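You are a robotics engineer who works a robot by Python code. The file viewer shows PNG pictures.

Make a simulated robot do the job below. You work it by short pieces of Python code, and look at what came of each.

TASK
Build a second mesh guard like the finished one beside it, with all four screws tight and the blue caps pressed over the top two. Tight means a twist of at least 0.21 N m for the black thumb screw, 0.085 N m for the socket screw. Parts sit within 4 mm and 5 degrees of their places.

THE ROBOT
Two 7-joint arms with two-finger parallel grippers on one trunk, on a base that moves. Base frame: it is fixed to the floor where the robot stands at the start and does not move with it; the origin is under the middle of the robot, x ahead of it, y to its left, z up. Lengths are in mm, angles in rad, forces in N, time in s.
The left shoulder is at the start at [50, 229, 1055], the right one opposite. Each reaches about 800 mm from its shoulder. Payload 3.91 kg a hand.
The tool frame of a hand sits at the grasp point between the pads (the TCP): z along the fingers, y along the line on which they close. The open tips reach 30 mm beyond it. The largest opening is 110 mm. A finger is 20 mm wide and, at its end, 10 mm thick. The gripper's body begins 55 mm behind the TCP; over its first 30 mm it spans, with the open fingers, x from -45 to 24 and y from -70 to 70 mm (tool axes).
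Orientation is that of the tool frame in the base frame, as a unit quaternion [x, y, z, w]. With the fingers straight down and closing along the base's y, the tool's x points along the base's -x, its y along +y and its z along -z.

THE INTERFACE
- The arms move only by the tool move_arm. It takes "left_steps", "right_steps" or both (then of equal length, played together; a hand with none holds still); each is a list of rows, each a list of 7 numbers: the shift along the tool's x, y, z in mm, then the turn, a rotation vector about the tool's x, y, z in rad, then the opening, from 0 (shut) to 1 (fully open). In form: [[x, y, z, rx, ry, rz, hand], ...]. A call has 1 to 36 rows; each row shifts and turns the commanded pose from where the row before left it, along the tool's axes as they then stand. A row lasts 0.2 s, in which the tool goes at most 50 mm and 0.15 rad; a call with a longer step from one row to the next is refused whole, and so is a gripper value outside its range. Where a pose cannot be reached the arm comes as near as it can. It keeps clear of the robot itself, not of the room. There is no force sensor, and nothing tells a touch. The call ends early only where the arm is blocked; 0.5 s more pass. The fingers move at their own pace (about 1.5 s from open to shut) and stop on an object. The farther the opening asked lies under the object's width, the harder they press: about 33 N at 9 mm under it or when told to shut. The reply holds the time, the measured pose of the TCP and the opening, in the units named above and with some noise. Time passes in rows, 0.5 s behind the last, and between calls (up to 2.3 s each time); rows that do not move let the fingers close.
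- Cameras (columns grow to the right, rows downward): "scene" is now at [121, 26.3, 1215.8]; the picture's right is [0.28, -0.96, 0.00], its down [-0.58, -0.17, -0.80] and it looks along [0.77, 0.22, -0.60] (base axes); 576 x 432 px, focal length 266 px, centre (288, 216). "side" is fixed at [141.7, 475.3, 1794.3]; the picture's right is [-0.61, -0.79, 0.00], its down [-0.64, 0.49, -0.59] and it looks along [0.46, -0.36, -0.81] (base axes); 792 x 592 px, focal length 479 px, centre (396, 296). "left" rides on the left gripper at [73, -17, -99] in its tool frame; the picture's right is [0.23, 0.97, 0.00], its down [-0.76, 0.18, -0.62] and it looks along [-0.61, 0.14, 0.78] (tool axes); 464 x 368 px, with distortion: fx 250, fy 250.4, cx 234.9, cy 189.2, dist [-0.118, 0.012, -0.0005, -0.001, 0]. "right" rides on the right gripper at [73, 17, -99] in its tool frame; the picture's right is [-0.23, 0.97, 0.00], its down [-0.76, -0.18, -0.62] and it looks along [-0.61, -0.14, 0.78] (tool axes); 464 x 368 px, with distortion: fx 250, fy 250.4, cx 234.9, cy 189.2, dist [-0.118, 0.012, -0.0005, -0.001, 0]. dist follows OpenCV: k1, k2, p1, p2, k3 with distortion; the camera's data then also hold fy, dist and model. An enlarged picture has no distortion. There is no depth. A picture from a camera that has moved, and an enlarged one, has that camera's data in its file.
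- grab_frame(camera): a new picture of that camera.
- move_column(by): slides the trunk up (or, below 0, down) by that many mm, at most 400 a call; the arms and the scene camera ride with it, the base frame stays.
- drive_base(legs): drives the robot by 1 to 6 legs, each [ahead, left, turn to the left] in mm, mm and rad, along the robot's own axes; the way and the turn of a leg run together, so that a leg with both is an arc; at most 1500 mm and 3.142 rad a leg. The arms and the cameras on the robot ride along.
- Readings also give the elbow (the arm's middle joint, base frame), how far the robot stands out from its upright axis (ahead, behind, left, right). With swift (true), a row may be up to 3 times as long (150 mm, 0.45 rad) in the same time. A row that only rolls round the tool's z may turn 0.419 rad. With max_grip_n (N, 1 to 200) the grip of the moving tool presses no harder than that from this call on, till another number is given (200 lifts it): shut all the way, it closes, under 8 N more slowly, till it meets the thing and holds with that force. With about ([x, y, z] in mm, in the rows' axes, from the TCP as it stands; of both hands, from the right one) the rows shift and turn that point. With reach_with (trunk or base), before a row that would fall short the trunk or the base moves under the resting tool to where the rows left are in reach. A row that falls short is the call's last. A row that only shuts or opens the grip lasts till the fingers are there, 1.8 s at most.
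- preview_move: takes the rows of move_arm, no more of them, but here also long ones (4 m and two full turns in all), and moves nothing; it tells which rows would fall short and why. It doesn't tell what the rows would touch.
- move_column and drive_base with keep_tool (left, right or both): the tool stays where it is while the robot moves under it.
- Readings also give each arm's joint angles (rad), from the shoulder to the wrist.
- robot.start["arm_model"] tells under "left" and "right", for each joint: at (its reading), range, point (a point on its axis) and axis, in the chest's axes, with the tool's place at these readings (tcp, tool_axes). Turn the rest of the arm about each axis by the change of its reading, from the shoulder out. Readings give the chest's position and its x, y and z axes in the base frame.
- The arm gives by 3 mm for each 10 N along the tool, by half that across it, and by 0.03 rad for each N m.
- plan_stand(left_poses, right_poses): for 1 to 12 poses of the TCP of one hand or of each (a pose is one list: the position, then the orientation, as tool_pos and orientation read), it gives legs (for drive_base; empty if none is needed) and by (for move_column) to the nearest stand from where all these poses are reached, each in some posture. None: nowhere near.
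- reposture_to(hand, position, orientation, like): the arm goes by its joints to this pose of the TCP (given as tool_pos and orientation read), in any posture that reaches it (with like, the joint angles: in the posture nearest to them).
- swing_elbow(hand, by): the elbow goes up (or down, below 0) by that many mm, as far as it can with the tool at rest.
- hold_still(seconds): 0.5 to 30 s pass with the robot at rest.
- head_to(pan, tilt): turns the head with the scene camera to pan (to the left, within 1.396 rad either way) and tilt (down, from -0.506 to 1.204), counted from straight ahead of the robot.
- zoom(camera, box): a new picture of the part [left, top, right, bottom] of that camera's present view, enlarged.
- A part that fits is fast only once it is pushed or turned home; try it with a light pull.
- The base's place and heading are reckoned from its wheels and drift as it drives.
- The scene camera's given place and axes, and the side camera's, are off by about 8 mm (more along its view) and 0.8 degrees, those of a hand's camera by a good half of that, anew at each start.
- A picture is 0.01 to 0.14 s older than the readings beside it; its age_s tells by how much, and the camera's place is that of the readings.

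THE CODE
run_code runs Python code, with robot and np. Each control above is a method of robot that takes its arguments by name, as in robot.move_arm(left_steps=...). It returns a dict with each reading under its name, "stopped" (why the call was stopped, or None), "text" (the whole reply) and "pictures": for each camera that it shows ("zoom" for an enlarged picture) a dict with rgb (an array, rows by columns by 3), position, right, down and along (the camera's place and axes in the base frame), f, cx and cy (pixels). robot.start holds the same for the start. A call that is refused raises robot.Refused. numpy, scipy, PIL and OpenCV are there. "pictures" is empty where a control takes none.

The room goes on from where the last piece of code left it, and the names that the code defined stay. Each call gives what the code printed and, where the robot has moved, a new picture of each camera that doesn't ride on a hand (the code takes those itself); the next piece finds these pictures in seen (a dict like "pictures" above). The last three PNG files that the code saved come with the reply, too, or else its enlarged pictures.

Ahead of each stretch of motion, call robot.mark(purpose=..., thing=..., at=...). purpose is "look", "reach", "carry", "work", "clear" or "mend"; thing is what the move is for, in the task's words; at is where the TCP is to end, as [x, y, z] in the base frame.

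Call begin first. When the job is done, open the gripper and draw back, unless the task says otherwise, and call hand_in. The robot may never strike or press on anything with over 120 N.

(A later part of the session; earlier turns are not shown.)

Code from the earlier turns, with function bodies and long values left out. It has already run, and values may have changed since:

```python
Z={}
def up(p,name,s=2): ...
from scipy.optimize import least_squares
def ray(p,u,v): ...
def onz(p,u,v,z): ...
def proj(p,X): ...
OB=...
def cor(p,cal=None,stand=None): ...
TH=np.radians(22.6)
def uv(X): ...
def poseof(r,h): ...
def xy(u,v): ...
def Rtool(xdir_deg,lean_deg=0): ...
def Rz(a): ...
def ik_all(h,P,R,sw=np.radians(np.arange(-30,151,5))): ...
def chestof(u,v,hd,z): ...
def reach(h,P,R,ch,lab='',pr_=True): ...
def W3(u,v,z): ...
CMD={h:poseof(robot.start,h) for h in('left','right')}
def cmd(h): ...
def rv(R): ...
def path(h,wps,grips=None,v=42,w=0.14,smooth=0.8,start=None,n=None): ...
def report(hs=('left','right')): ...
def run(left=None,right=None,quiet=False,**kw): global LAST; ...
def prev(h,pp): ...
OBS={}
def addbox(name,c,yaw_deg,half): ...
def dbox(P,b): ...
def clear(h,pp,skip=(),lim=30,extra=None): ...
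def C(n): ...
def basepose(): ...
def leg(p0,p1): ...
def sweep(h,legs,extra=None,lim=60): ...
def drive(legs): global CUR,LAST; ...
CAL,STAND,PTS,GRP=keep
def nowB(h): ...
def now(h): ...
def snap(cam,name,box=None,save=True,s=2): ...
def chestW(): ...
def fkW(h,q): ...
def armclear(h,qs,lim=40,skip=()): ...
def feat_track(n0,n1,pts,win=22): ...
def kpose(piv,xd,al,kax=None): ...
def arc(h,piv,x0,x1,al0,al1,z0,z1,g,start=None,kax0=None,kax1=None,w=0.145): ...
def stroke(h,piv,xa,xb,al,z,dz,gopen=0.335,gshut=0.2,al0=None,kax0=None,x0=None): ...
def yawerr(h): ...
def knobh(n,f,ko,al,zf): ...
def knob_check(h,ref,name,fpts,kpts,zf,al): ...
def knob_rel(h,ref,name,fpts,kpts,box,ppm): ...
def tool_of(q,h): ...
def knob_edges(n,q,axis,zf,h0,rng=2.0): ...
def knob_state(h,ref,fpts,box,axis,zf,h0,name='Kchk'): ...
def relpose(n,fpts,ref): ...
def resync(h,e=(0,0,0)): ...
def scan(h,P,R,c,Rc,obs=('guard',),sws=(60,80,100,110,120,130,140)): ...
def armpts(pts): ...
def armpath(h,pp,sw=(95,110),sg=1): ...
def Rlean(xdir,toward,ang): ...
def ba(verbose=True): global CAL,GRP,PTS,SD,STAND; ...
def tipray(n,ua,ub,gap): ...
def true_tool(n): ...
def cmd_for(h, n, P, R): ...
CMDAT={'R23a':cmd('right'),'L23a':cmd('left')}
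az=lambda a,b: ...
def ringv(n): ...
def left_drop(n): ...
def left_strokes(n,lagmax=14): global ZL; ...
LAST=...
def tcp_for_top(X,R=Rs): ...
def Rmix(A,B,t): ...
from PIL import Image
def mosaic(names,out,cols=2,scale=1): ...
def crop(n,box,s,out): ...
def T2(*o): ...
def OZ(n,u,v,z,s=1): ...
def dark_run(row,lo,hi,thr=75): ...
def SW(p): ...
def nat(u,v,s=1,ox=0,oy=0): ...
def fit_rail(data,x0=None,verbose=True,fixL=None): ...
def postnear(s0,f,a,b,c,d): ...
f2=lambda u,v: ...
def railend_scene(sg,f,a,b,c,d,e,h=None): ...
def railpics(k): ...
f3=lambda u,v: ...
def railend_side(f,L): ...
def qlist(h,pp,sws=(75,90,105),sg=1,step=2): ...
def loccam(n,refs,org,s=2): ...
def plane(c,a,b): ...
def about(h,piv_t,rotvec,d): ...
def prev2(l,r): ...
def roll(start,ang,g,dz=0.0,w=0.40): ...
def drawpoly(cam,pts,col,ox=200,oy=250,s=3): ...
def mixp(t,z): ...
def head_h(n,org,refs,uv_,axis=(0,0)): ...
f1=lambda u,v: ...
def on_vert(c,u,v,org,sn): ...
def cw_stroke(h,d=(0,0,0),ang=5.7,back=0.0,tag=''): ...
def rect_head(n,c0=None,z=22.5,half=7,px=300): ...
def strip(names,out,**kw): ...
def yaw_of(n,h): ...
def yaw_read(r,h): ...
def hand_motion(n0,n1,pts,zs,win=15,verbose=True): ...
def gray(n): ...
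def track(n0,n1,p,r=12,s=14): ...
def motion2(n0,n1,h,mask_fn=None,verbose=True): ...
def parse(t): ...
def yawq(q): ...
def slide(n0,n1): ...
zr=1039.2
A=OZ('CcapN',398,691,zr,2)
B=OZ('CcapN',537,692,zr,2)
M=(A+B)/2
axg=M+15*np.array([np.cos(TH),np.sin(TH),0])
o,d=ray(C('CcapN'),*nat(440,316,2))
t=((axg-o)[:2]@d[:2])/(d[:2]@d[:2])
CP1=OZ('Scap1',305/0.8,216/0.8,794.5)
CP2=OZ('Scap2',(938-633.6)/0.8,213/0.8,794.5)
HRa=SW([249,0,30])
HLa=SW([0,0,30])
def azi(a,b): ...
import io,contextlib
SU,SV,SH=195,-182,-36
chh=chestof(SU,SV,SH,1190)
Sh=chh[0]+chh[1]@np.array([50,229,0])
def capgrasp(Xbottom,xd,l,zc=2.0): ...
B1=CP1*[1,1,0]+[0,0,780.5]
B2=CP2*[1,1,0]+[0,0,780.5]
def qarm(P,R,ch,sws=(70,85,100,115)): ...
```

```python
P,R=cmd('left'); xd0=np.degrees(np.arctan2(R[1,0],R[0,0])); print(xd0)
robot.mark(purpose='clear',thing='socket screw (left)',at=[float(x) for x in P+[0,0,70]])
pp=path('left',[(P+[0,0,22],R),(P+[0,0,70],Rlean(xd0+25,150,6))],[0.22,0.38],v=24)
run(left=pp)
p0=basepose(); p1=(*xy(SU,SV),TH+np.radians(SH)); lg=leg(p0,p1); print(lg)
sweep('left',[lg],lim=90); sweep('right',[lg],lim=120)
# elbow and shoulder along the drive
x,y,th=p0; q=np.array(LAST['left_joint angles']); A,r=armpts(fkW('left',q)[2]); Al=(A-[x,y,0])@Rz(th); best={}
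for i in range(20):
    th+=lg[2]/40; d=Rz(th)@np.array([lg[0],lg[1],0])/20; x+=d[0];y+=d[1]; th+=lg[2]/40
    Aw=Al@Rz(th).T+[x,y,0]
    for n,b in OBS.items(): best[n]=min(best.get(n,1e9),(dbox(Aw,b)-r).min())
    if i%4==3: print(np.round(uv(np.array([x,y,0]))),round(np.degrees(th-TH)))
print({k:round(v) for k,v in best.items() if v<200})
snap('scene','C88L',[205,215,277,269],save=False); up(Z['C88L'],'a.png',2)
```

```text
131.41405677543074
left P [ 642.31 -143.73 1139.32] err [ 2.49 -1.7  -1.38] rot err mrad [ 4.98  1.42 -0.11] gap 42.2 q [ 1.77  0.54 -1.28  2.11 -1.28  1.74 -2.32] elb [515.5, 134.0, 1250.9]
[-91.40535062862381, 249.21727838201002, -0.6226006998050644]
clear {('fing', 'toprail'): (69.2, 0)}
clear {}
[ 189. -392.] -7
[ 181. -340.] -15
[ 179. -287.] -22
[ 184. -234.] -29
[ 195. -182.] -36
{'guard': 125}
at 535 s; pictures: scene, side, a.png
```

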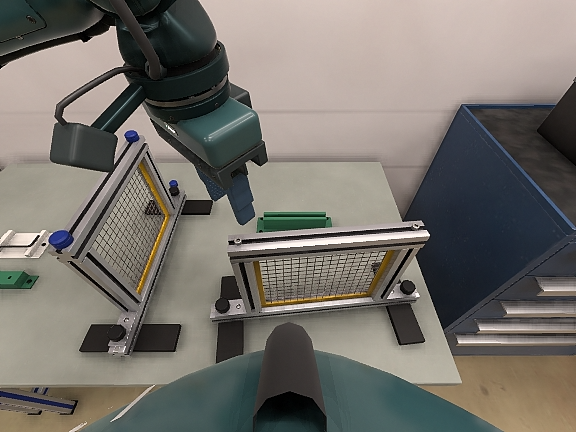

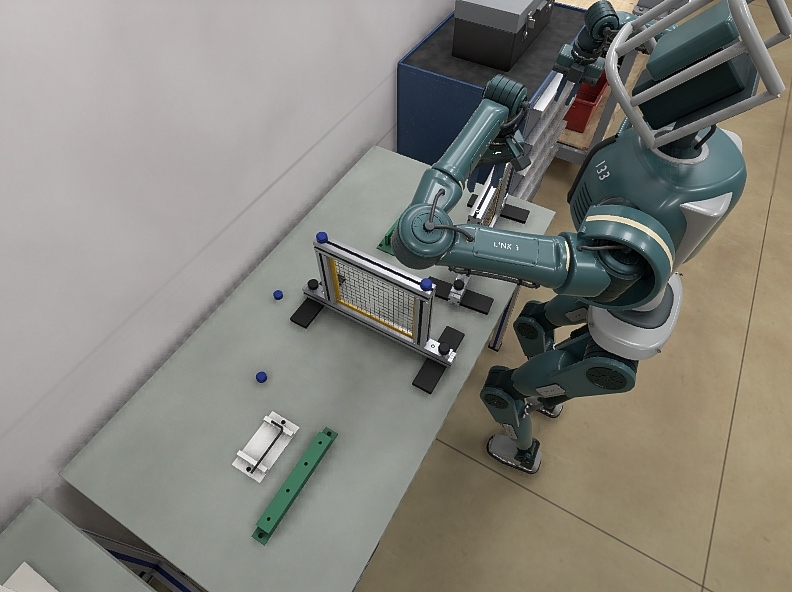

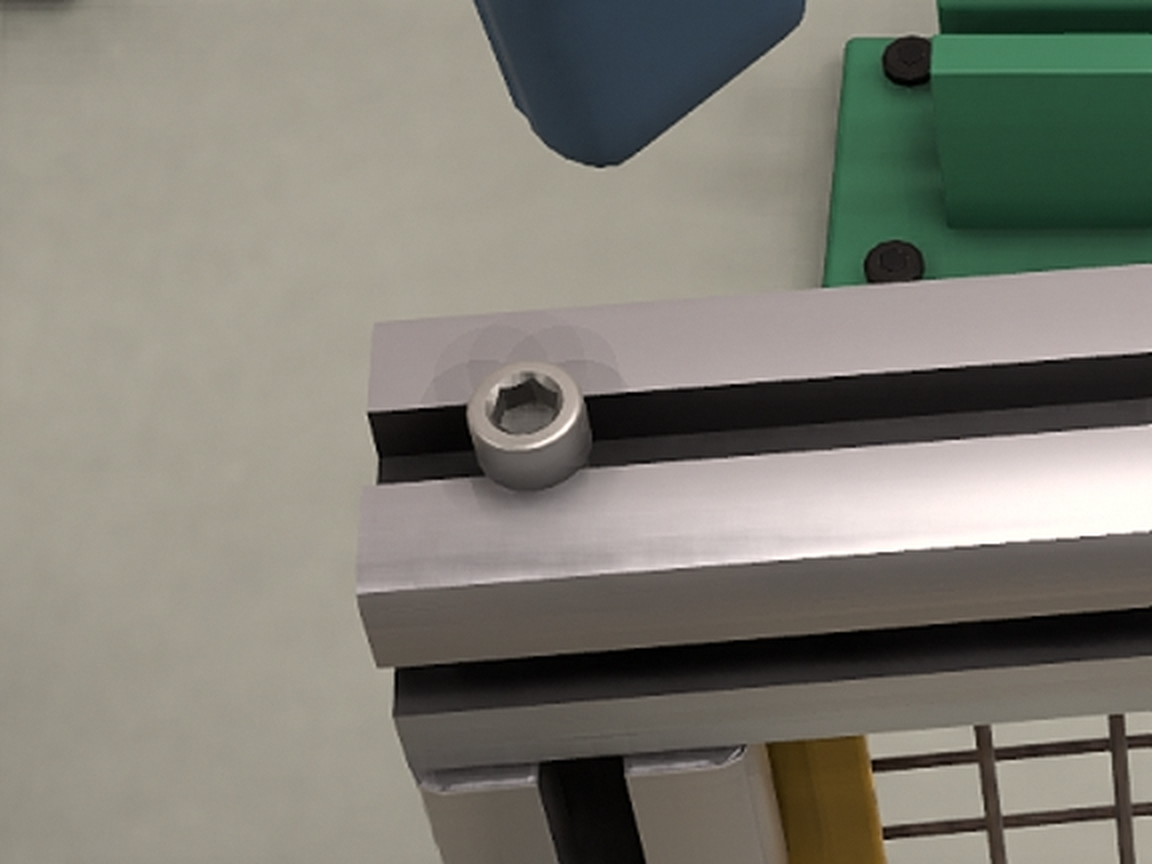

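```python
G2c,R2c=capgrasp(B2,-35,22)
robot.mark(purpose='reach',thing='blue cap (far one); step to where it is in reach',at=[float(x) for x in G2c])
drive([lg])
p=snap('scene','C89'); 
for k in('boltP','boltP2','thNear','capNear','capFar','gpin','fLp','footE','footC','footD'): print(k,np.round(proj(C('C89'),PTS[k])[0]))
print('HL',proj(C('C89'),HLa+[0,0,6]),'HR',proj(C('C89'),HRa+[0,0,6]))
```

```text
time_s: 541.9
left_tool_pos: [595.0, -112.1, 1139.0]
left_orientation: [0.477, 0.878, -0.027, 0.042]
left_finger_gap: 42.2
left_joint angles: [1.77, 0.543, -1.281, 2.112, -1.283, 1.737, -2.321]
left_elbow: [642.6, 189.6, 1250.3]
right_tool_pos: [474.2, -548.3, 1100.3]
right_orientation: [-0.662, 0.744, -0.085, 0.015]
right_finger_gap: 19.4
right_joint angles: [1.792, 1.67, -1.375, 2.339, -1.454, 1.815, 2.161]
right_elbow: [192.6, -650.4, 1190.0]
trunk travel left (down, up): [-410.0, 93.0]
robot x, y, heading: [261.0, -116.1, -0.192]
stands out: [384.0, 295.0, 437.0, 602.0]
chest position: [256.9, -115.0, 1188.6]
chest axes: [[0.9816, -0.191, 0.0], [0.191, 0.9816, 0.0], [0.0, 0.0, 1.0]]
head pan, tilt: [0.0, 0.85]
stopped in leg 1: the robot was blocked (the scanner: something stands in the base's way); the commanded pose is now the measured one
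boltP [224. 227.]
boltP2 [280. 200.]
thNear [154. 377.]
capNear [ 71. 293.]
capFar [ 53. 175.]
gpin [154. 364.]
fLp [254. 289.]
footE [216. 280.]
footC [389. 237.]
footD [378. 247.]
HL [[255.24 210.53]] HR [[364.55 147.19]]
at 542 s; pictures: scene, side, C89.png
```

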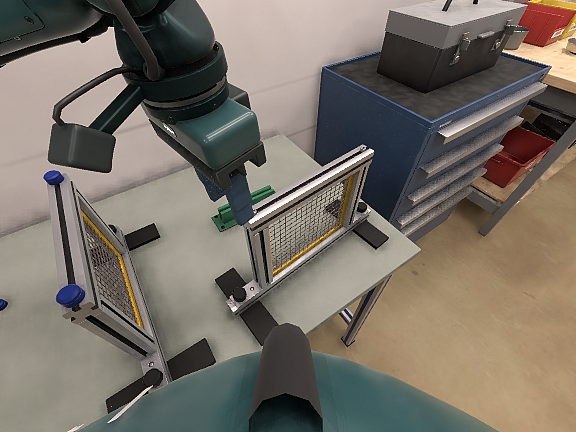

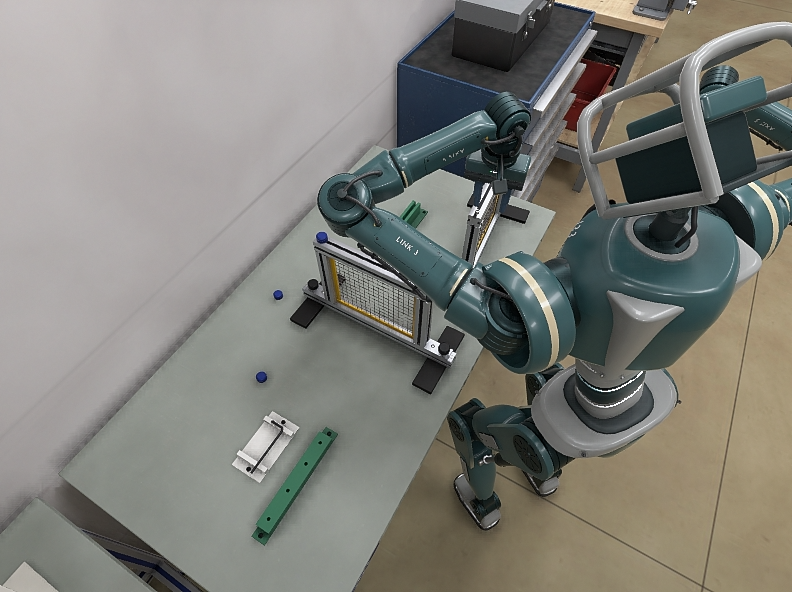

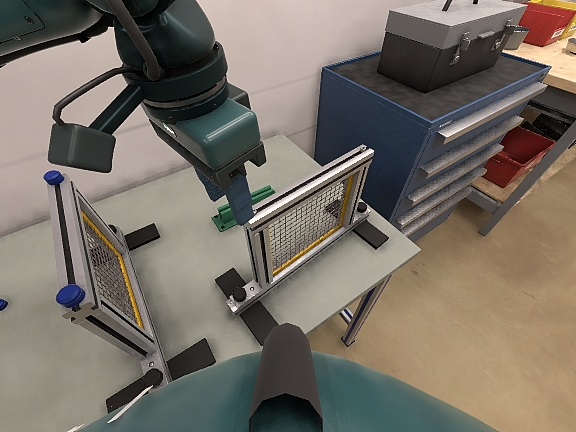

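```python
print({k:(np.round(v,1).tolist(),len(OB[k])) for k,v in PTS.items()})
snap('scene','C90'); 
report()
```

```text
{'capNear': ([552.7, 78.5, 1052.2], 4), 'capFar': ([783.2, 173.5, 1052.4], 3), 'cap1': ([720.8, 417.8, 793.0], 4), 'sock1': ([500.4, 393.2, 825.4], 5), 'sock2': ([481.4, 439.7, 825.2], 6), 'th1': ([459.3, 495.7, 822.9], 5), 'th2': ([436.4, 551.1, 823.0], 4), 'boltG': ([512.1, 365.5, 787.2], 7), 'boltW': ([595.8, 431.4, 785.9], 5), 'wA': ([633.0, 437.4, 782.8], 4), 'wB': ([565.2, 409.2, 782.6], 4), 'wC': ([513.7, 533.8, 782.8], 6), 'gA': ([530.6, 362.7, 782.6], 5), 'gB': ([501.6, 350.6, 782.6], 5), 'gC': ([406.2, 581.4, 783.5], 4), 'panTL': ([839.6, -29.4, 982.8], 4), 'post2top': ([1009.4, -168.7, 966.8], 5), 'post1top': ([477.3, 192.3, 966.5], 5), 'post1hole': ([520.1, 231.3, 786.4], 5), 'post1cor': ([522.5, 253.4, 786.4], 4), 'pinR1': ([757.9, -361.2, 827.2], 4), 'pinR2': ([772.2, -387.6, 827.6], 8), 'holeR': ([785.1, -412.4, 822.5], 4), 'holeL': ([611.9, -90.8, 822.5], 6), 'pinL2': ([625.0, -115.5, 827.4], 7), 'pinL1': ([639.5, -141.8, 827.3], 6), 'footA': ([847.5, -341.3, 792.2], 2), 'footB': ([871.0, -384.5, 792.2], 2), 'footC': ([714.1, -469.1, 792.0], 2), 'footD': ([690.5, -426.6, 792.1], 2), 'footE': ([682.2, -34.2, 792.4], 2), 'footF': ([705.6, -77.0, 792.1], 2), 'thNear': ([498.4, 56.4, 848.3], 8), 'boltP': ([835.5, -59.1, 790.2], 6), 'post1cor2': ([542.3, 231.4, 786.3], 3), 'post1hole2': ([499.4, 212.5, 786.4], 2), 'gpin': ([523.8, 66.9, 828.8], 5), 'gfc1': ([488.5, 36.1, 828.8], 5), 'gfc2': ([477.0, 63.6, 829.0], 7), 'h1a': ([360.0, 46.6, 901.6], 2), 'h1b': ([348.3, 72.0, 901.7], 2), 'h1c': ([380.6, 37.6, 901.0], 2), 'h1d': ([353.7, 25.2, 901.7], 2), 'cap2': ([902.0, 270.5, 793.3], 2), 'th2v0': ([445.2, 540.8, 822.6], 3), 'th2v1': ([437.3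, 537.5, 822.6], 3), 'th2v2': ([429.1, 539.2, 822.4], 3), 'th2v3': ([423.4, 545.9, 822.5], 3), 'th2v4': ([422.8, 554.6, 822.5], 2), 'th2v7': ([443.5, 563.0, 822.7], 2), 'th2v8': ([449.4, 556.5, 822.3], 3), 'th2v9': ([450.0, 547.7, 822.5], 3), 'th1v8': ([471.9, 500.9, 822.7], 2), 'th1v7': ([466.2, 507.5, 822.7], 2), 'th1v6': ([457.9, 509.5, 822.5], 2), 'th1v5': ([449.9, 506.3, 822.6], 4), 'th1v4': ([445.6, 499.0, 822.6], 4), 'th1v3': ([446.2, 490.4, 822.8], 4), 'boltP2': ([902.1, -221.2, 790.2], 6), 'panTR': ([927.4, -240.7, 982.0], 3), 'nutRa': ([800.8, -434.0, 822.1], 5), 'nutRb': ([794.4, -437.3, 822.2], 7), 'h2a': ([789.1, -411.1, 846.8], 2), 'h2c': ([809.8, -418.7, 847.1], 2), 'h2d': ([784.3, -432.8, 846.3], 2), 'nutRi': ([729.2, -350.6, 851.9], 2), 'tipAR6a': ([461.5, 561.5, 855.8], 2), 'tipBR6a': ([423.6, 529.7, 855.9], 2), 'tipAL3b': ([482.4, 215.5, 927.7], 2), 'tipBL3b': ([503.8, 191.9, 927.7], 2), 'h3a': ([786.0, -412.3, 828.7], 2), 'h3c': ([806.9, -419.9, 828.4], 2), 'h3d': ([781.0, -433.9, 828.4], 2), 'fRh': ([785.8, -412.2, 828.5], 2), 'fRc': ([806.4, -420.1, 828.4], 3), 'fRd': ([780.5, -433.9, 828.4], 4), 'k14': ([787.4, -411.7, 868.6], 2), 'p2hole': ([1066.5, -158.4, 786.4], 3), 'p2c1': ([1080.4, -141.1, 786.3], 3), 'p2c2': ([1085.4, -170.2, 786.3], 3), 'trA': ([963.3, -366.6, 810.5], 3), 'trB': ([966.4, -373.7, 810.6], 3), 'trH': ([978.8, -365.1, 804.8], 2), 'th1v2': ([451.1, 483.6, 823.3], 3), 'th1v0': ([467.8, 484.9, 822.6], 3), 'th1v1': ([460.3, 482.0, 822.1], 3), 'nutLa': ([596.2, -68.7, 822.0], 2), 'nutLb': ([602.8, -65.4, 822.1], 3), 'h4a': ([609.9, -89.9, 842.4], 2), 'h4b': ([623.3, -114.6, 842.1], 2), 'h4c': ([588.9, -82.1, 841.7], 2), 'h4d': ([614.8, -68.1, 841.7], 2), 'fLh': ([613.0, -92.2, 828.8], 6), 'fLc': ([592.3, -84.4, 828.5], 8), 'fLd': ([618.0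, -70.5, 828.8], 7), 'fLp': ([625.9, -116.8, 828.2], 6), 'nLa': ([597.5, -70.1, 822.5], 5), 'nLb': ([603.8, -66.9, 822.5], 5), 'pRtop': ([758.1, -363.0, 1008.9], 2), 'fRp': ([771.5, -389.8, 828.9], 2), 'TL': ([641.1, -142.8, 1009.2], 4), 'TR': ([757.9, -362.7, 1009.2], 2), 'nTL': ([839.2, -29.9, 982.7], 3), 'nTR': ([926.1, -241.2, 982.7], 3), 'nBL': ([843.4, -27.4, 788.1], 3), 'nBR': ([931.7, -239.2, 788.1], 2), 'fTL': ([843.1, -27.7, 982.7], 2)}
left P [ 591.62 -115.26 1138.67] err [ 0.26 -5.1  -2.23] rot err mrad [ 6.22 -0.32  0.72] gap 42.2 q [ 1.77  0.54 -1.28  2.11 -1.28  1.74 -2.32] elb [642.6, 189.6, 1250.3]
right P [ 466.07 -547.26 1100.11] err [-1.21  0.5   0.31] rot err mrad [-2.48  1.2   5.36] gap 19.4 q [ 1.79  1.67 -1.38  2.34 -1.45  1.81  2.16] elb [192.6, -650.4, 1190.0]
at 542 s; pictures: C90.png
```

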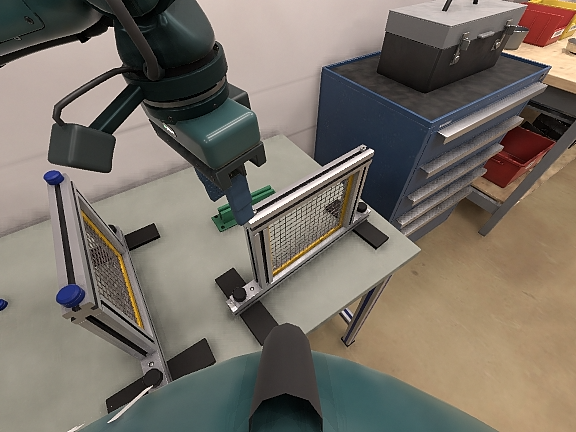

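```python
from PIL import ImageDraw
def zoomat(cam,X,name,half=32):
    p=Z['C90'] if cam=='scene' else None
    u,v=proj(C('C90'),X)[0]
    return snap(cam,name,[u-half,v-half*0.75,u+half,v+half*0.75],save=False)
HLt=SW([0,0,36]);HRt=SW([249,0,36])
feat={'capNear':PTS['capNear'],'capFar':PTS['capFar'],'boltP':PTS['boltP'],'fLp':PTS['fLp'],'HR':HRt,'thNear':PTS['thNear']}
names=[]
for k,X in feat.items():
    n='C91'+k; p=zoomat('scene',X,n,half=40); names.append(n)
    print(k,p['rgb'].shape,proj(C(n),X))
def annot(names,out,cols=3,pts=None):
    ims=[]
    for n in names:
        im=Image.fromarray(Z[n]['rgb']).copy(); d=ImageDraw.Draw(im)
        for k,X in pts.items():
            u,v=proj(C(n),X)[0]
            if 0<u<im.width and 0<v<im.height: d.ellipse([u-2,v-2,u+2,v+2],outline='red'); d.text((u+4,v),k,fill='yellow')
        ims.append(im)
    w=max(i.width for i in ims);h=max(i.height for i in ims);rows=int(np.ceil(len(ims)/cols))
    M=Image.new('RGB',(w*cols,h*rows))
    for k,im in enumerate(ims): M.paste(im,((k%cols)*w,(k//cols)*h))
    M.save(out)
pp_={k:PTS[k] for k in ['capNear','capFar','boltP','boltP2','fLp','fLc','fLd','thNear','gpin','gfc1','gfc2','fRp','fRc','fRd']}; pp_['HR']=HRt; pp_['HL']=HLt
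annot(names,'m.png',3,pp_)
```

```text
capNear (432, 576, 3) [[288.22 215.95]]
capFar (432, 576, 3) [[287.99 216.12]]
boltP (432, 576, 3) [[288.28 215.76]]
fLp (432, 576, 3) [[287.93 215.71]]
HR (432, 576, 3) [[288.37 215.96]]
thNear (432, 576, 3) [[288.   216.36]]
at 542 s; pictures: m.png
```

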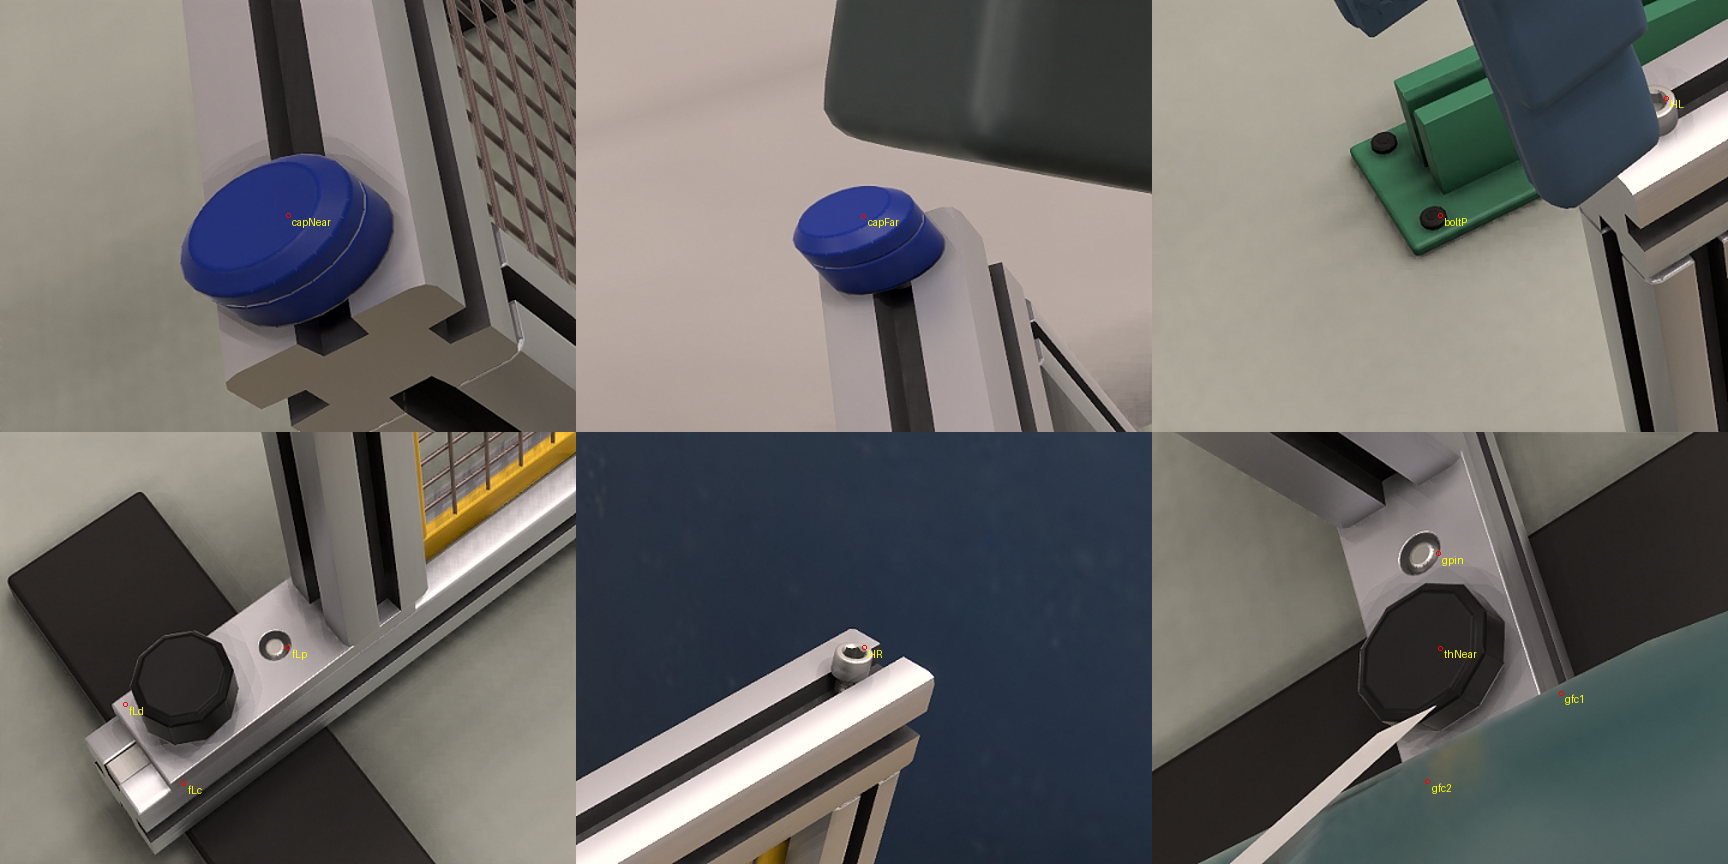

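```python
obsS=[('C91boltP',PTS['boltP'],280,217),('C91fLp',PTS['fLp'],275,214),('C91HR',HRt,275.5,220),('C91thNear',PTS['gpin'],269,121),('C91capFar',PTS['capFar']+[0,0,1.5],281,209),('C91capNear',PTS['capNear']+[0,0,1.5],262,212)]
S0=STAND[5].copy()
def rs(x):
    st=dict(STAND); st[5]=x
    r=[]
    for n,X,u,v in obsS:
        q=cor(Z[n],{'scene':CAL['scene']},st); r+=list((proj(q,X)[0]-[u,v])/3)
    return np.array(r)
sol=least_squares(rs,S0,x_scale=[1,1,.001]); print(sol.x[:2],np.degrees(sol.x[2]),np.degrees(S0[2]),sol.fun*3)
STAND[5]=sol.x.copy()
snap('left','L200')
annot2=lambda n,pts:None
im=Image.fromarray(Z['L200']['rgb']).resize((928,736),Image.BICUBIC); d=ImageDraw.Draw(im)
for k,X in pp_.items():
    u,v=proj(C('L200'),X)[0]*2+0.5
    d.ellipse([u-2,v-2,u+2,v+2],outline='red'); d.text((u+4,v),k,fill='yellow')
im.save('L200.png')
report()
```

```text
[-4.16 -4.08] -0.289539303385067 -0.5313278254850384 [ 1.93 -1.47  1.73  2.73  4.47 -1.27  1.98 -0.87 -6.82 -0.86 -1.15 -2.82]
left P [ 591.29 -118.56 1138.67] err [ 0.28 -5.1  -2.23] rot err mrad [ 6.22 -0.29  0.72] gap 42.2 q [ 1.77  0.54 -1.28  2.11 -1.28  1.74 -2.32] elb [642.6, 189.6, 1250.3]
right P [ 467.55 -551.08 1100.11] err [-1.22  0.49  0.31] rot err mrad [-2.49  1.19  5.36] gap 19.4 q [ 1.79  1.67 -1.38  2.34 -1.45  1.81  2.16] elb [192.6, -650.4, 1190.0]
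at 542 s; pictures: L200.png
```

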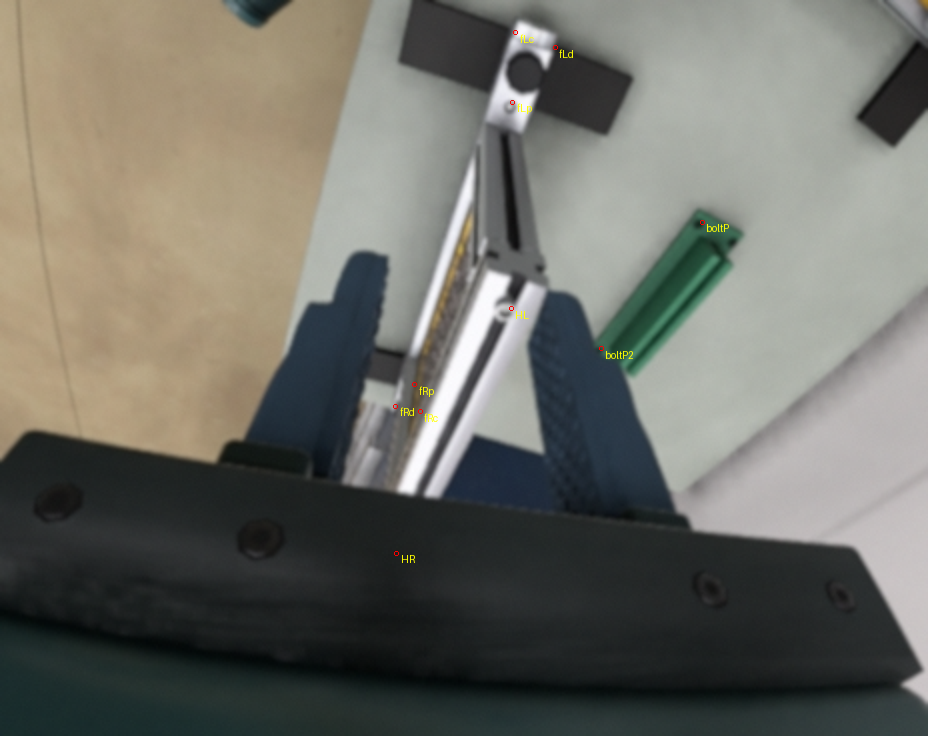

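```python
for h in ('left','right'): CMD[h]=poseof(LAST,h)
print(list(OBS.keys()))
ch=chestW(); print(ch[0], ch[0]+ch[1]@np.array([50,229,0]))
print(G2c,R2c)
for xd in (-60,-35,-10):
    reach('left',*capgrasp(B2,xd,22),ch,'cap2 xd%d'%xd)
for xd in (10,38,60):
    reach('left',*capgrasp(B1,xd,22),ch,'cap1 xd%d'%xd)
for xd in (-62,-50,-35):
    reach('left',*capgrasp(HRa,xd,22),ch,'HR xd%d'%xd)
for xd in (-62,-43,-20):
    reach('left',*capgrasp(HLa,xd,22),ch,'HL xd%d'%xd)
```

```text
['table', 'guard', 'guardbase', 'panel', 'phold', 'toprail', 'baserail', 'footL', 'footR', 'sholder', 'postR', 'cabinet', 'postL', 'wall']
[ 253.17 -117.35 1188.6 ] [ 347.08   97.41 1188.6 ]
[896.33 274.88 812.21] [[ 0.76 -0.57  0.31]
 [-0.53 -0.82 -0.21]
 [ 0.37 -0.   -0.93]]
cap2 xd-60 left L=604  | q6+1 sw -5..150 q7 -1.6..-1.6 q@75 [ 1.   0.8 -1.   0.4 -1.5  1.2 -1.4] | q6-1 sw -29..140 q7 1.5..1.6 q@55 [ 0.9  0.7 -0.6  0.4  1.3 -1.3  1.7]
cap2 xd-35 left L=573  | q6+1 sw 0..145 q7 -1.0..-1.0 q@75 [ 0.8  0.9 -0.8  0.8 -1.7  1.  -0.7] | q6-1 sw -29..145 q7 1.9..2.1 q@59 [ 0.7  0.8 -0.5  0.8  1.2 -1.1  2.4]
cap2 xd-10 left L=551  | q6+1 sw 10..140 q7 -0.5..-0.2 q@75 [ 0.7  0.9 -0.8  1.  -2.   1.  -0. ] | q6-1 sw -29..140 q7 2.3..3.0 q@14 [ 0.6  0.5  0.2  1.   0.4 -1.4  2.7]
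cap1 xd10 left L=471  | q6+1 sw 5..150 q7 -0.5..0.3 q@75 [-0.5  1.   0.4  1.5 -2.1  1.   0.1] | q6-1 sw -29..150 q7 2.2..-2.8 q@80 [-0.5  1.1  0.4  1.5  1.1 -1.  -3. ]
cap1 xd38 left L=459  | q6+1 sw -29..150 q7 -0.4..1.5 q@85 [-0.4  1.2  0.2  1.6 -2.3  1.1  0.9] | q6-1 sw -29..150 q7 2.7..-1.6 q@75 [-0.4  1.   0.3  1.6  0.8 -1.2 -2.3]
cap1 xd60 left L=464  | q6+1 sw -29..150 q7 0.0..1.8 q@85 [-0.2  1.2  0.   1.5 -2.3  1.2  1.3] | q6-1 sw -14..150 q7 -2.9..-1.3 q@65 [-0.2  0.9  0.2  1.5  0.6 -1.4 -2. ]
HR xd-62 left L=544  | q6+1 sw 20..150 q7 -0.0..0.0 q@85 [ 1.6 -0.1 -1.4  1.1 -1.7  1.3  0.3] | q6-1 sw 50..135 q7 -3.0..-3.0 q@95 [ 1.7 -0.1 -1.6  1.1  1.6 -1.2 -2.9]
HR xd-50 left L=541  | q6+1 sw 25..150 q7 0.2..0.3 q@90 [ 1.7 -0.1 -1.5  1.1 -1.7  1.3  0.5] | q6-1 sw 25..150 q7 -2.9..-2.8 q@90 [ 1.7 -0.1 -1.5  1.1  1.4 -1.3 -2.6]
HR xd-35 left L=543  | q6+1 sw 29..150 q7 0.5..0.7 q@90 [ 1.7 -0.1 -1.5  1.1 -1.8  1.4  0.8] | q6-1 sw 29..150 q7 -2.6..-2.5 q@90 [ 1.7 -0.1 -1.5  1.1  1.3 -1.4 -2.3]
HL xd-62 left L=314  | q6+1 sw 50..150 q7 0.5..0.3 q@110 [ 2.1  0.6 -1.9  2.2 -1.5  1.   0.6] | q6-1 sw 50..150 q7 -2.6..-2.8 q@110 [ 2.1  0.6 -1.9  2.2  1.7 -1.  -2.5]
HL xd-43 left L=307  | q6+1 sw 55..150 q7 0.9..0.9 q@105 [ 2.   0.6 -1.8  2.2 -1.6  1.2  1.1] | q6-1 sw 55..150 q7 -2.2..-2.2 q@105 [ 2.   0.6 -1.8  2.2  1.5 -1.2 -2. ]
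HL xd-20 left L=312  | q6+1 sw 70..150 q7 1.4..1.5 q@110 [ 2.   0.5 -1.8  2.2 -1.6  1.3  1.6] | q6-1 sw 70..150 q7 -1.7..-1.6 q@110 [ 2.   0.5 -1.8  2.2  1.5 -1.3 -1.6]
at 542 s; pictures: none, as the robot has not moved
```

```python
G2,R2=capgrasp(B2,-35,22)
P0,R0=cmd('left')
H2=G2+np.array([0,0,45.])-15*R2[:,2]
wps=[((655,-20,1150),Rtool(185,-5)),((745,150,1150),Rtool(255,-14)),((820,295,1085),Rtool(305,-20)),((872,292,950),R2),(H2,R2)]
pp=path('left',wps,[0.40]*5,v=45,w=0.145)
print(len(pp)); clear('left',pp,lim=70); 
for sw in [(70,),(85,),(100,),(115,)]:
    print(sw); armpath('left',pp,sw=sw)
qlist('left',pp,sws=(70,100),step=3)
prev('left',pp)
snap('side','S300')
```

```text
31
clear {('fing', 'guard'): (40.2, 21), ('rail', 'guard'): (61.9, 25), ('fing', 'guardbase'): (40.4, 30), ('fing', 'table'): (55.1, 30)}
(70,)
arm clear {}
(85,)
arm clear {}
(100,)
arm clear {}
(115,)
arm clear {}
0 [ 592. -115. 1139.] 70 [ 1.5  0.4 -1.   2.1 -1.4  2.  -2.3] | 100 [ 2.   0.6 -1.5  2.1 -1.2  1.6 -2.4] | 100 [-1.1  2.6  1.6  2.1 -1.2  1.6 -2.4]
3 [ 610.  -88. 1142.] 100 [ 2.   0.7 -1.6  2.1 -1.1  1.6 -2.2] | 100 [-1.1  2.5  1.6  2.1 -1.1  1.6 -2.2]
6 [ 635.  -51. 1146.] 100 [ 2.1  0.7 -1.7  2.  -1.1  1.6 -1.9] | 100 [-1.1  2.4  1.5  2.  -1.1  1.6 -1.9]
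9 [ 661.   -8. 1150.] 100 [ 2.1  0.8 -1.8  1.9 -1.   1.7 -1.7] | 100 [-1.   2.3  1.4  1.9 -1.   1.7 -1.7]
12 [ 692.   50. 1150.] 100 [ 2.3  1.  -2.   1.9 -1.   1.6 -1.5] | 100 [-0.9  2.2  1.2  1.9 -1.   1.6 -1.5]
15 [ 724.  110. 1150.] 70 [ 1.5  1.1 -1.1  1.7 -1.3  2.  -1.2] | 100 [ 2.4  1.1 -2.2  1.7 -1.   1.6 -1.4] | 100 [-0.7  2.1  1.   1.7 -1.   1.6 -1.4]
18 [ 757.  174. 1139.] 70 [ 1.5  1.2 -1.1  1.6 -1.3  1.9 -1. ] | 100 [ 2.5  1.2 -2.4  1.6 -1.   1.5 -1.2] | 100 [-0.6  2.   0.8  1.6 -1.   1.5 -1.2]
21 [ 794.  245. 1108.] 70 [ 1.3  1.3 -1.   1.4 -1.4  1.8 -0.9] | 100 [ 2.5  1.2 -2.5  1.4 -1.   1.4 -1. ] | 100 [-0.6  1.9  0.7  1.4 -1.   1.4 -1. ]
24 [ 834.  293. 1047.] 70 [ 1.1  1.3 -0.7  1.3 -1.6  1.6 -0.7] | 100 [ 2.2  1.3 -2.3  1.3 -1.1  1.3 -0.8] | 100 [-0.9  1.8  0.9  1.3 -1.1  1.3 -0.8]
27 [878. 287. 923.] 70 [ 0.8  1.1 -0.7  1.1 -1.8  1.3 -0.6] | 100 [ 1.4  1.2 -1.7  1.1 -1.3  1.  -0.6]
30 [892. 278. 871.] 70 [ 0.8  1.  -0.7  1.  -1.8  1.2 -0.6] | 100 [ 1.2  1.1 -1.6  1.  -1.3  0.9 -0.6]
every row is in reach
at 542 s; pictures: scene, side, S300.png
```

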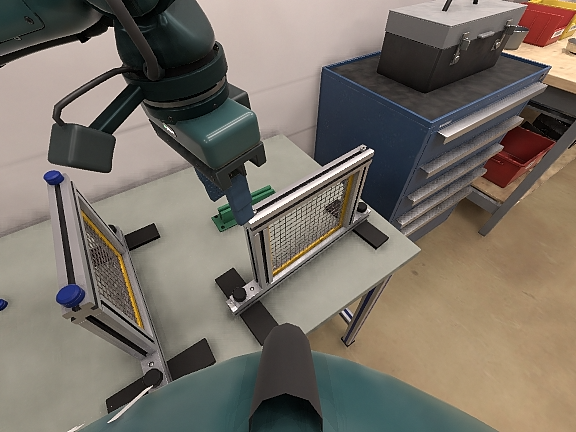

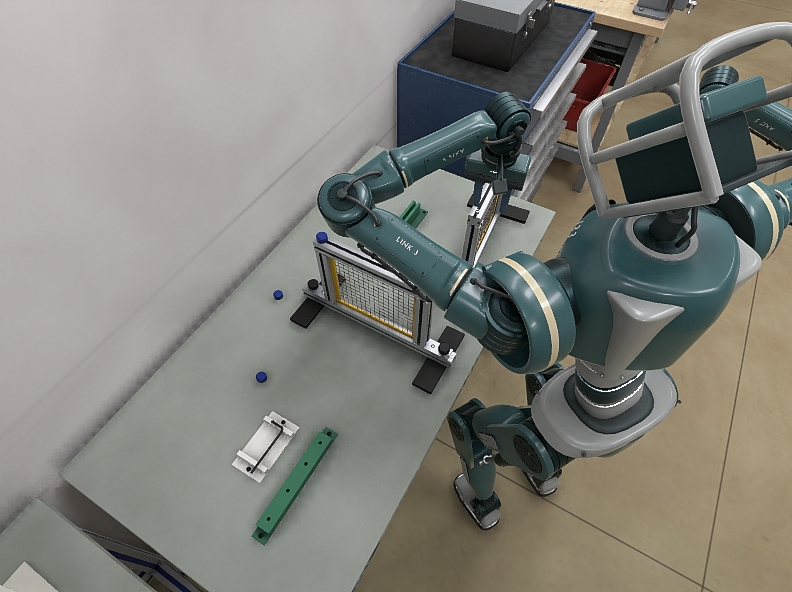

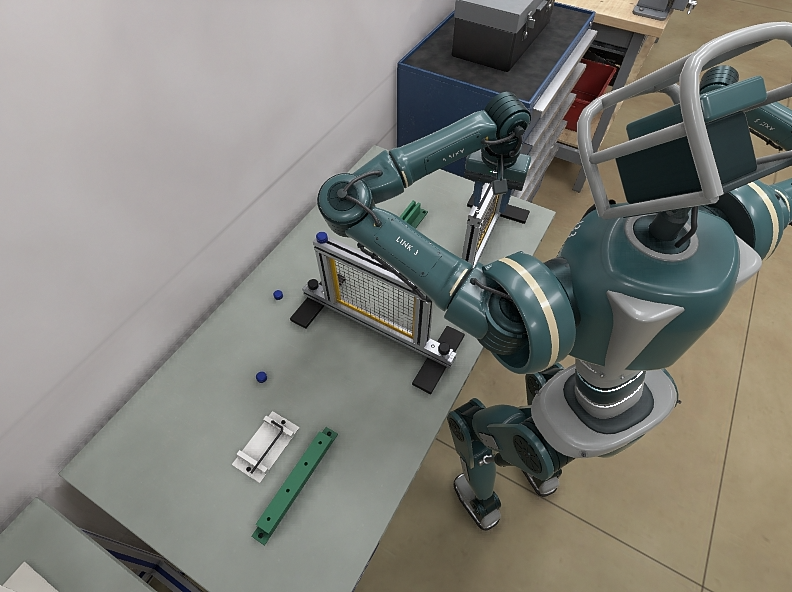

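```python
pg=[(G2,R2,0.4)]
for sw in [(50,),(70,),(85,),(100,),(115,)]:
    c,Rc=chestW(); qs=[s[1] for s in ik_all('left',Rc.T@(G2-c),Rc.T@R2,np.radians(sw)) if s[1][5]>0]
    print(sw,end=' '); armclear('left',qs,lim=120,skip=('table',))
clear('left',pg,lim=70)
robot.mark(purpose='reach',thing='blue cap',at=[float(x) for x in G2])
run(left=pp[:21])
print(LAST['chest position'])
```

```text
(50,) arm clear {'guard': (76.2, 0), 'guardbase': (112.7, 0)}
(70,) arm clear {'guard': (77.9, 0), 'guardbase': (112.7, 0)}
(85,) arm clear {'guard': (78.7, 0), 'guardbase': (112.7, 0)}
(100,) arm clear {'guard': (79.0, 0), 'guardbase': (112.7, 0)}
(115,) arm clear {'guard': (79.0, 0), 'guardbase': (112.7, 0)}
clear {('rail', 'table'): (69.7, 0), ('rail', 'guardbase'): (21.0, 0), ('box', 'table'): (61.8, 0), ('box', 'guardbase'): (67.0, 0), ('fing', 'table'): (-3.9, 0), ('fing', 'guardbase'): (37.2, 0)}
left P [ 781.15  222.02 1117.57] err [-0.73  0.72 -0.47] rot err mrad [-3.61 -1.27  1.13] gap 43.1 q [ 1.77  1.33 -1.47  1.51 -1.29  1.69 -0.96] elb [501.1, 373.0, 1212.7]
[257.6, -115.3, 1192.7]
at 547 s; pictures: scene, side
```

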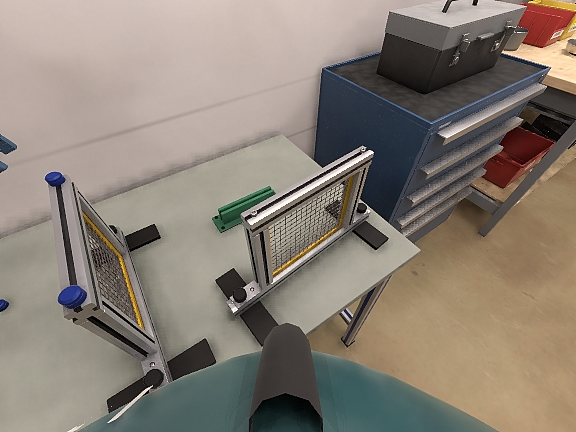

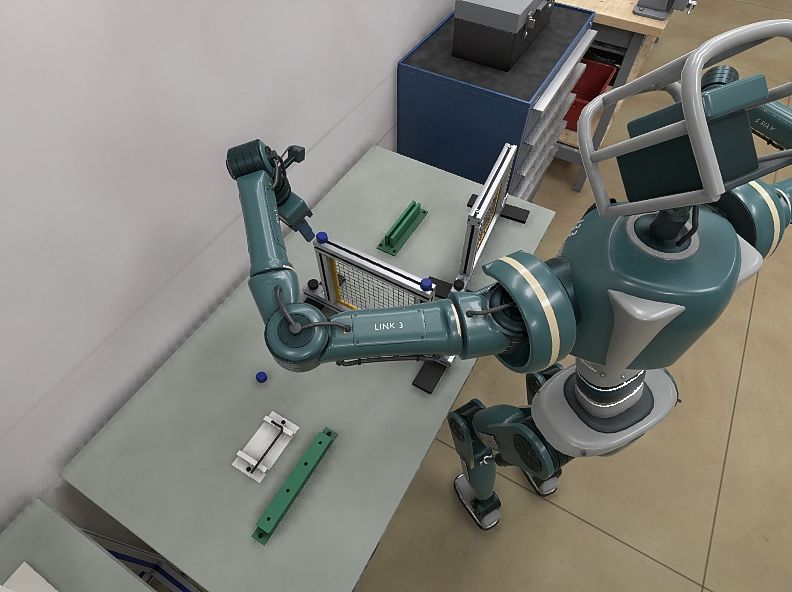

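```python
run(left=pp[21:])
snap('left','L201'); CMDAT['L201']=cmd('left')
print(OBS['table'])
print(proj(C('L201'),[CP2,B2])*2)
u,v=proj(C('L201'),CP2)[0]
snap('left','L202',[u-40,v-32,u+40,v+32]); CMDAT['L202']=cmd('left')
print(proj(C('L202'),[CP2,B2])*2)
```

```text
left P [892.77 278.99 871.36] err [1.04 0.89 0.24] rot err mrad [ 0.33 -0.16  0.57] gap 43.1 q [ 1.37  1.1  -1.77  1.01 -1.21  0.88 -0.63] elb [551.3, 331.9, 1151.2]
(array([727.74, 151.29, 764.5 ]), array([[ 0.92, -0.38,  0.  ],
       [ 0.38,  0.92,  0.  ],
       [ 0.  ,  0.  ,  1.  ]]), array([325., 620.,  20.]))
[[458.06 275.88]
 [455.75 272.29]]
[[464.95 378.97]
 [451.64 358.22]]
at 549 s; pictures: scene, side, L201.png, L202.png
```

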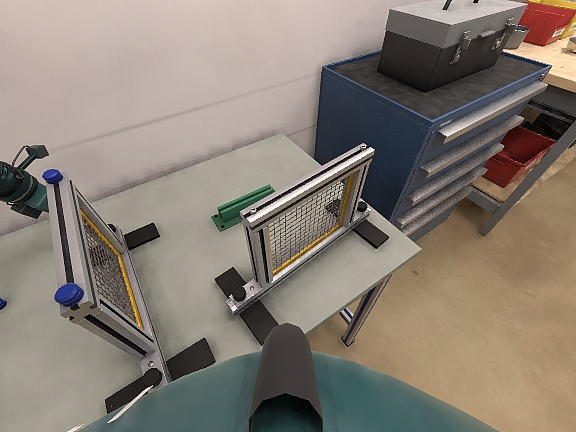

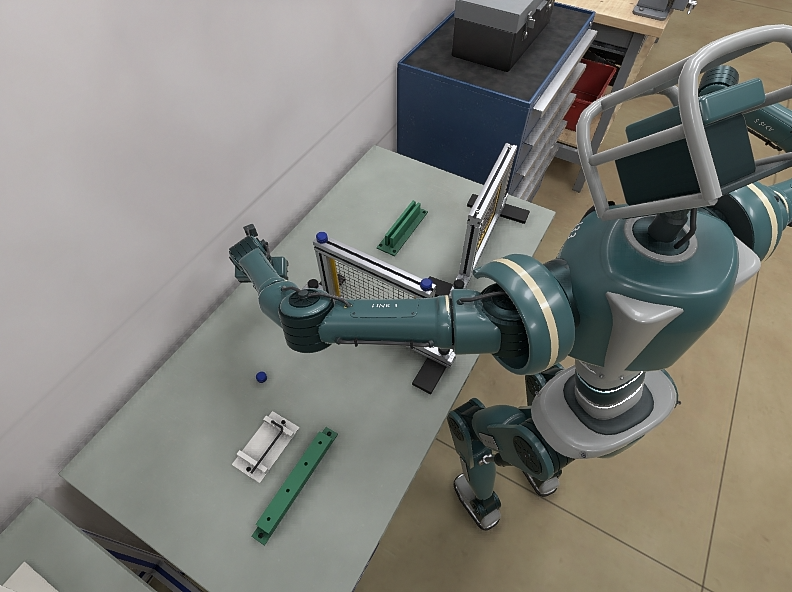

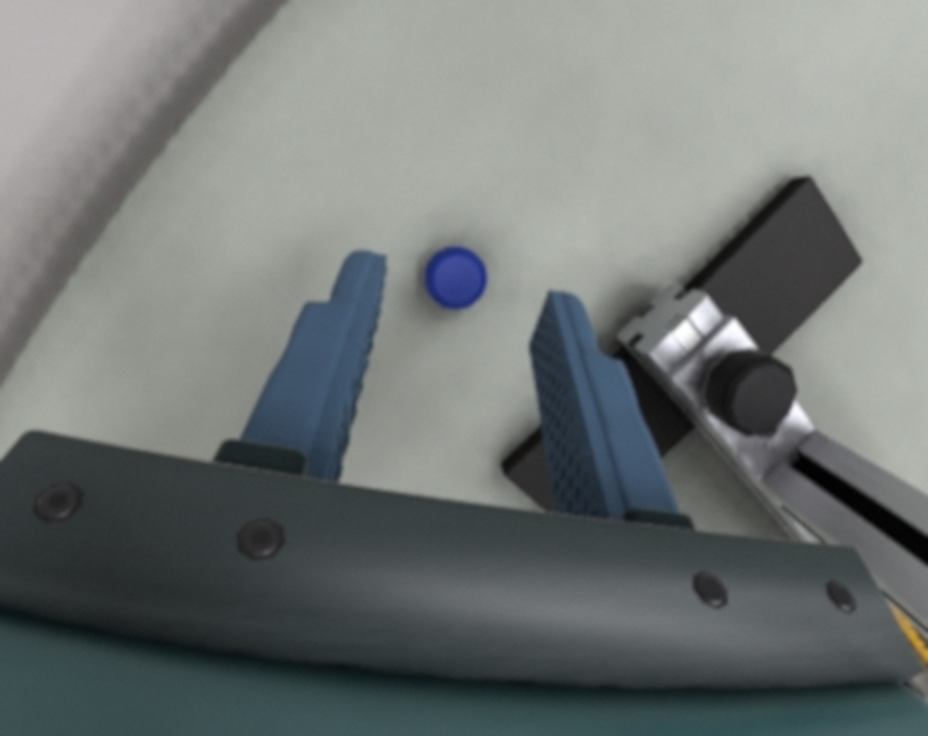

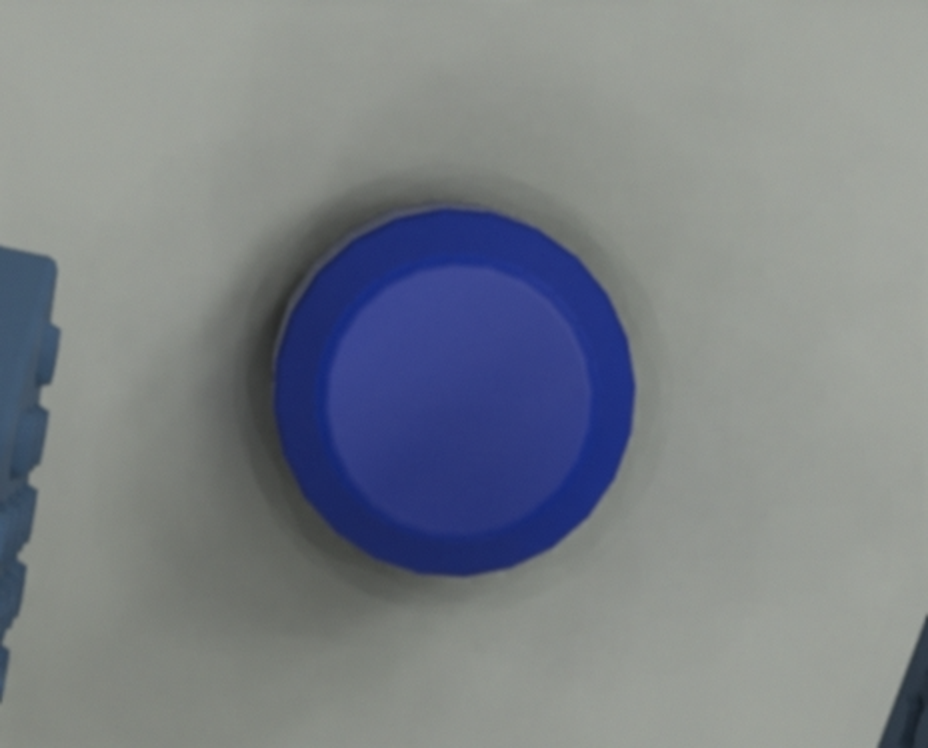

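```python
import cv2
def bluemask(n):
    a=Z[n]['rgb'].astype(int); return ((a[...,2]-a[...,1]>35)&(a[...,2]-a[...,0]>35)).astype(np.uint8)
def capcontour(n):
    m=bluemask(n); cs,_=cv2.findContours(m,cv2.RETR_EXTERNAL,cv2.CHAIN_APPROX_NONE); c=max(cs,key=cv2.contourArea)[:,0,:].astype(float); return c
def circfit(P):
    A=np.c_[2*P[:,0],2*P[:,1],np.ones(len(P))]; s=np.linalg.lstsq(A,(P[:,:2]**2).sum(1),rcond=None)[0]; r=np.sqrt(s[2]+s[0]**2+s[1]**2); return s[:2],r,np.std(np.hypot(P[:,0]-s[0],P[:,1]-s[1]))
c=capcontour('L202'); cam=C('L202'); print(cam['f'],cam['position'])
for z in (789,792.5):
    P=np.array([onz(cam,u,v,z) for u,v in c]); print(z,circfit(P))
print(OZ('L202',459,400,795,2))
Pt,Rt=true_tool('L202'); print(Pt,Pt-cmd('left')[0],1000*rv(Rt@cmd('left')[1].T))
```

```text
1428.0 [925.29 274.34 983.18]
789 (array([901.31, 271.38]), np.float64(12.032891726806898), np.float64(0.05544004026348507))
792.5 (array([901.74, 271.43]), np.float64(11.816000165468182), np.float64(0.05444073958267969))
[901.66 271.38 795.  ]
[892.77 278.99 871.36] [1.04 0.89 0.24] [ 0.33 -0.16  0.57]
at 549 s; pictures: none, as the robot has not moved
```

```python
B2=np.array([901.6,271.4,780.5]); G2,R2=capgrasp(B2,-35,22,zc=2.3)
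Pc,Rc=cmd_for('left','L202',G2,R2); print(Pc)
run(left=path('left',[(Pc+[0,0,18],Rc),(Pc,Rc)],[0.33,0.31],v=16,smooth=0.6))
snap('left','L203'); CMDAT['L203']=cmd('left')
u,v=proj(C('L203'),B2+[0,0,12])[0]
snap('left','L204',[u-60,v-48,u+60,v+48]); CMDAT['L204']=cmd('left')
c=capcontour('L204'); cam=C('L204')
for z in (789,792.5):
    P=np.array([onz(cam,u,v,z) for u,v in c]); print(z,circfit(P))
Pt,Rt=true_tool('L204'); print(Pt,Pt-G2, Rt.T@(B2-Pt))
```

```text
[893.61 274.03 812.26]
left P [894.9  274.06 812.1 ] err [ 1.28  0.03 -0.17] rot err mrad [-0.82  1.01 -0.28] gap 33.6 q [ 1.22  1.   -1.73  0.87 -1.13  0.8  -0.73] elb [567.4, 312.3, 1120.0]
789 (array([901.32, 271.24]), np.float64(11.649144258357701), np.float64(0.5857901628522263))
792.5 (array([902.  , 271.19]), np.float64(11.346861258854156), np.float64(0.5705895263440783))
[894.9  274.06 812.1 ] [-0.39 -1.76 -0.41] [-5.32 -1.72 31.93]
at 551 s; pictures: scene, side, L203.png, L204.png
```

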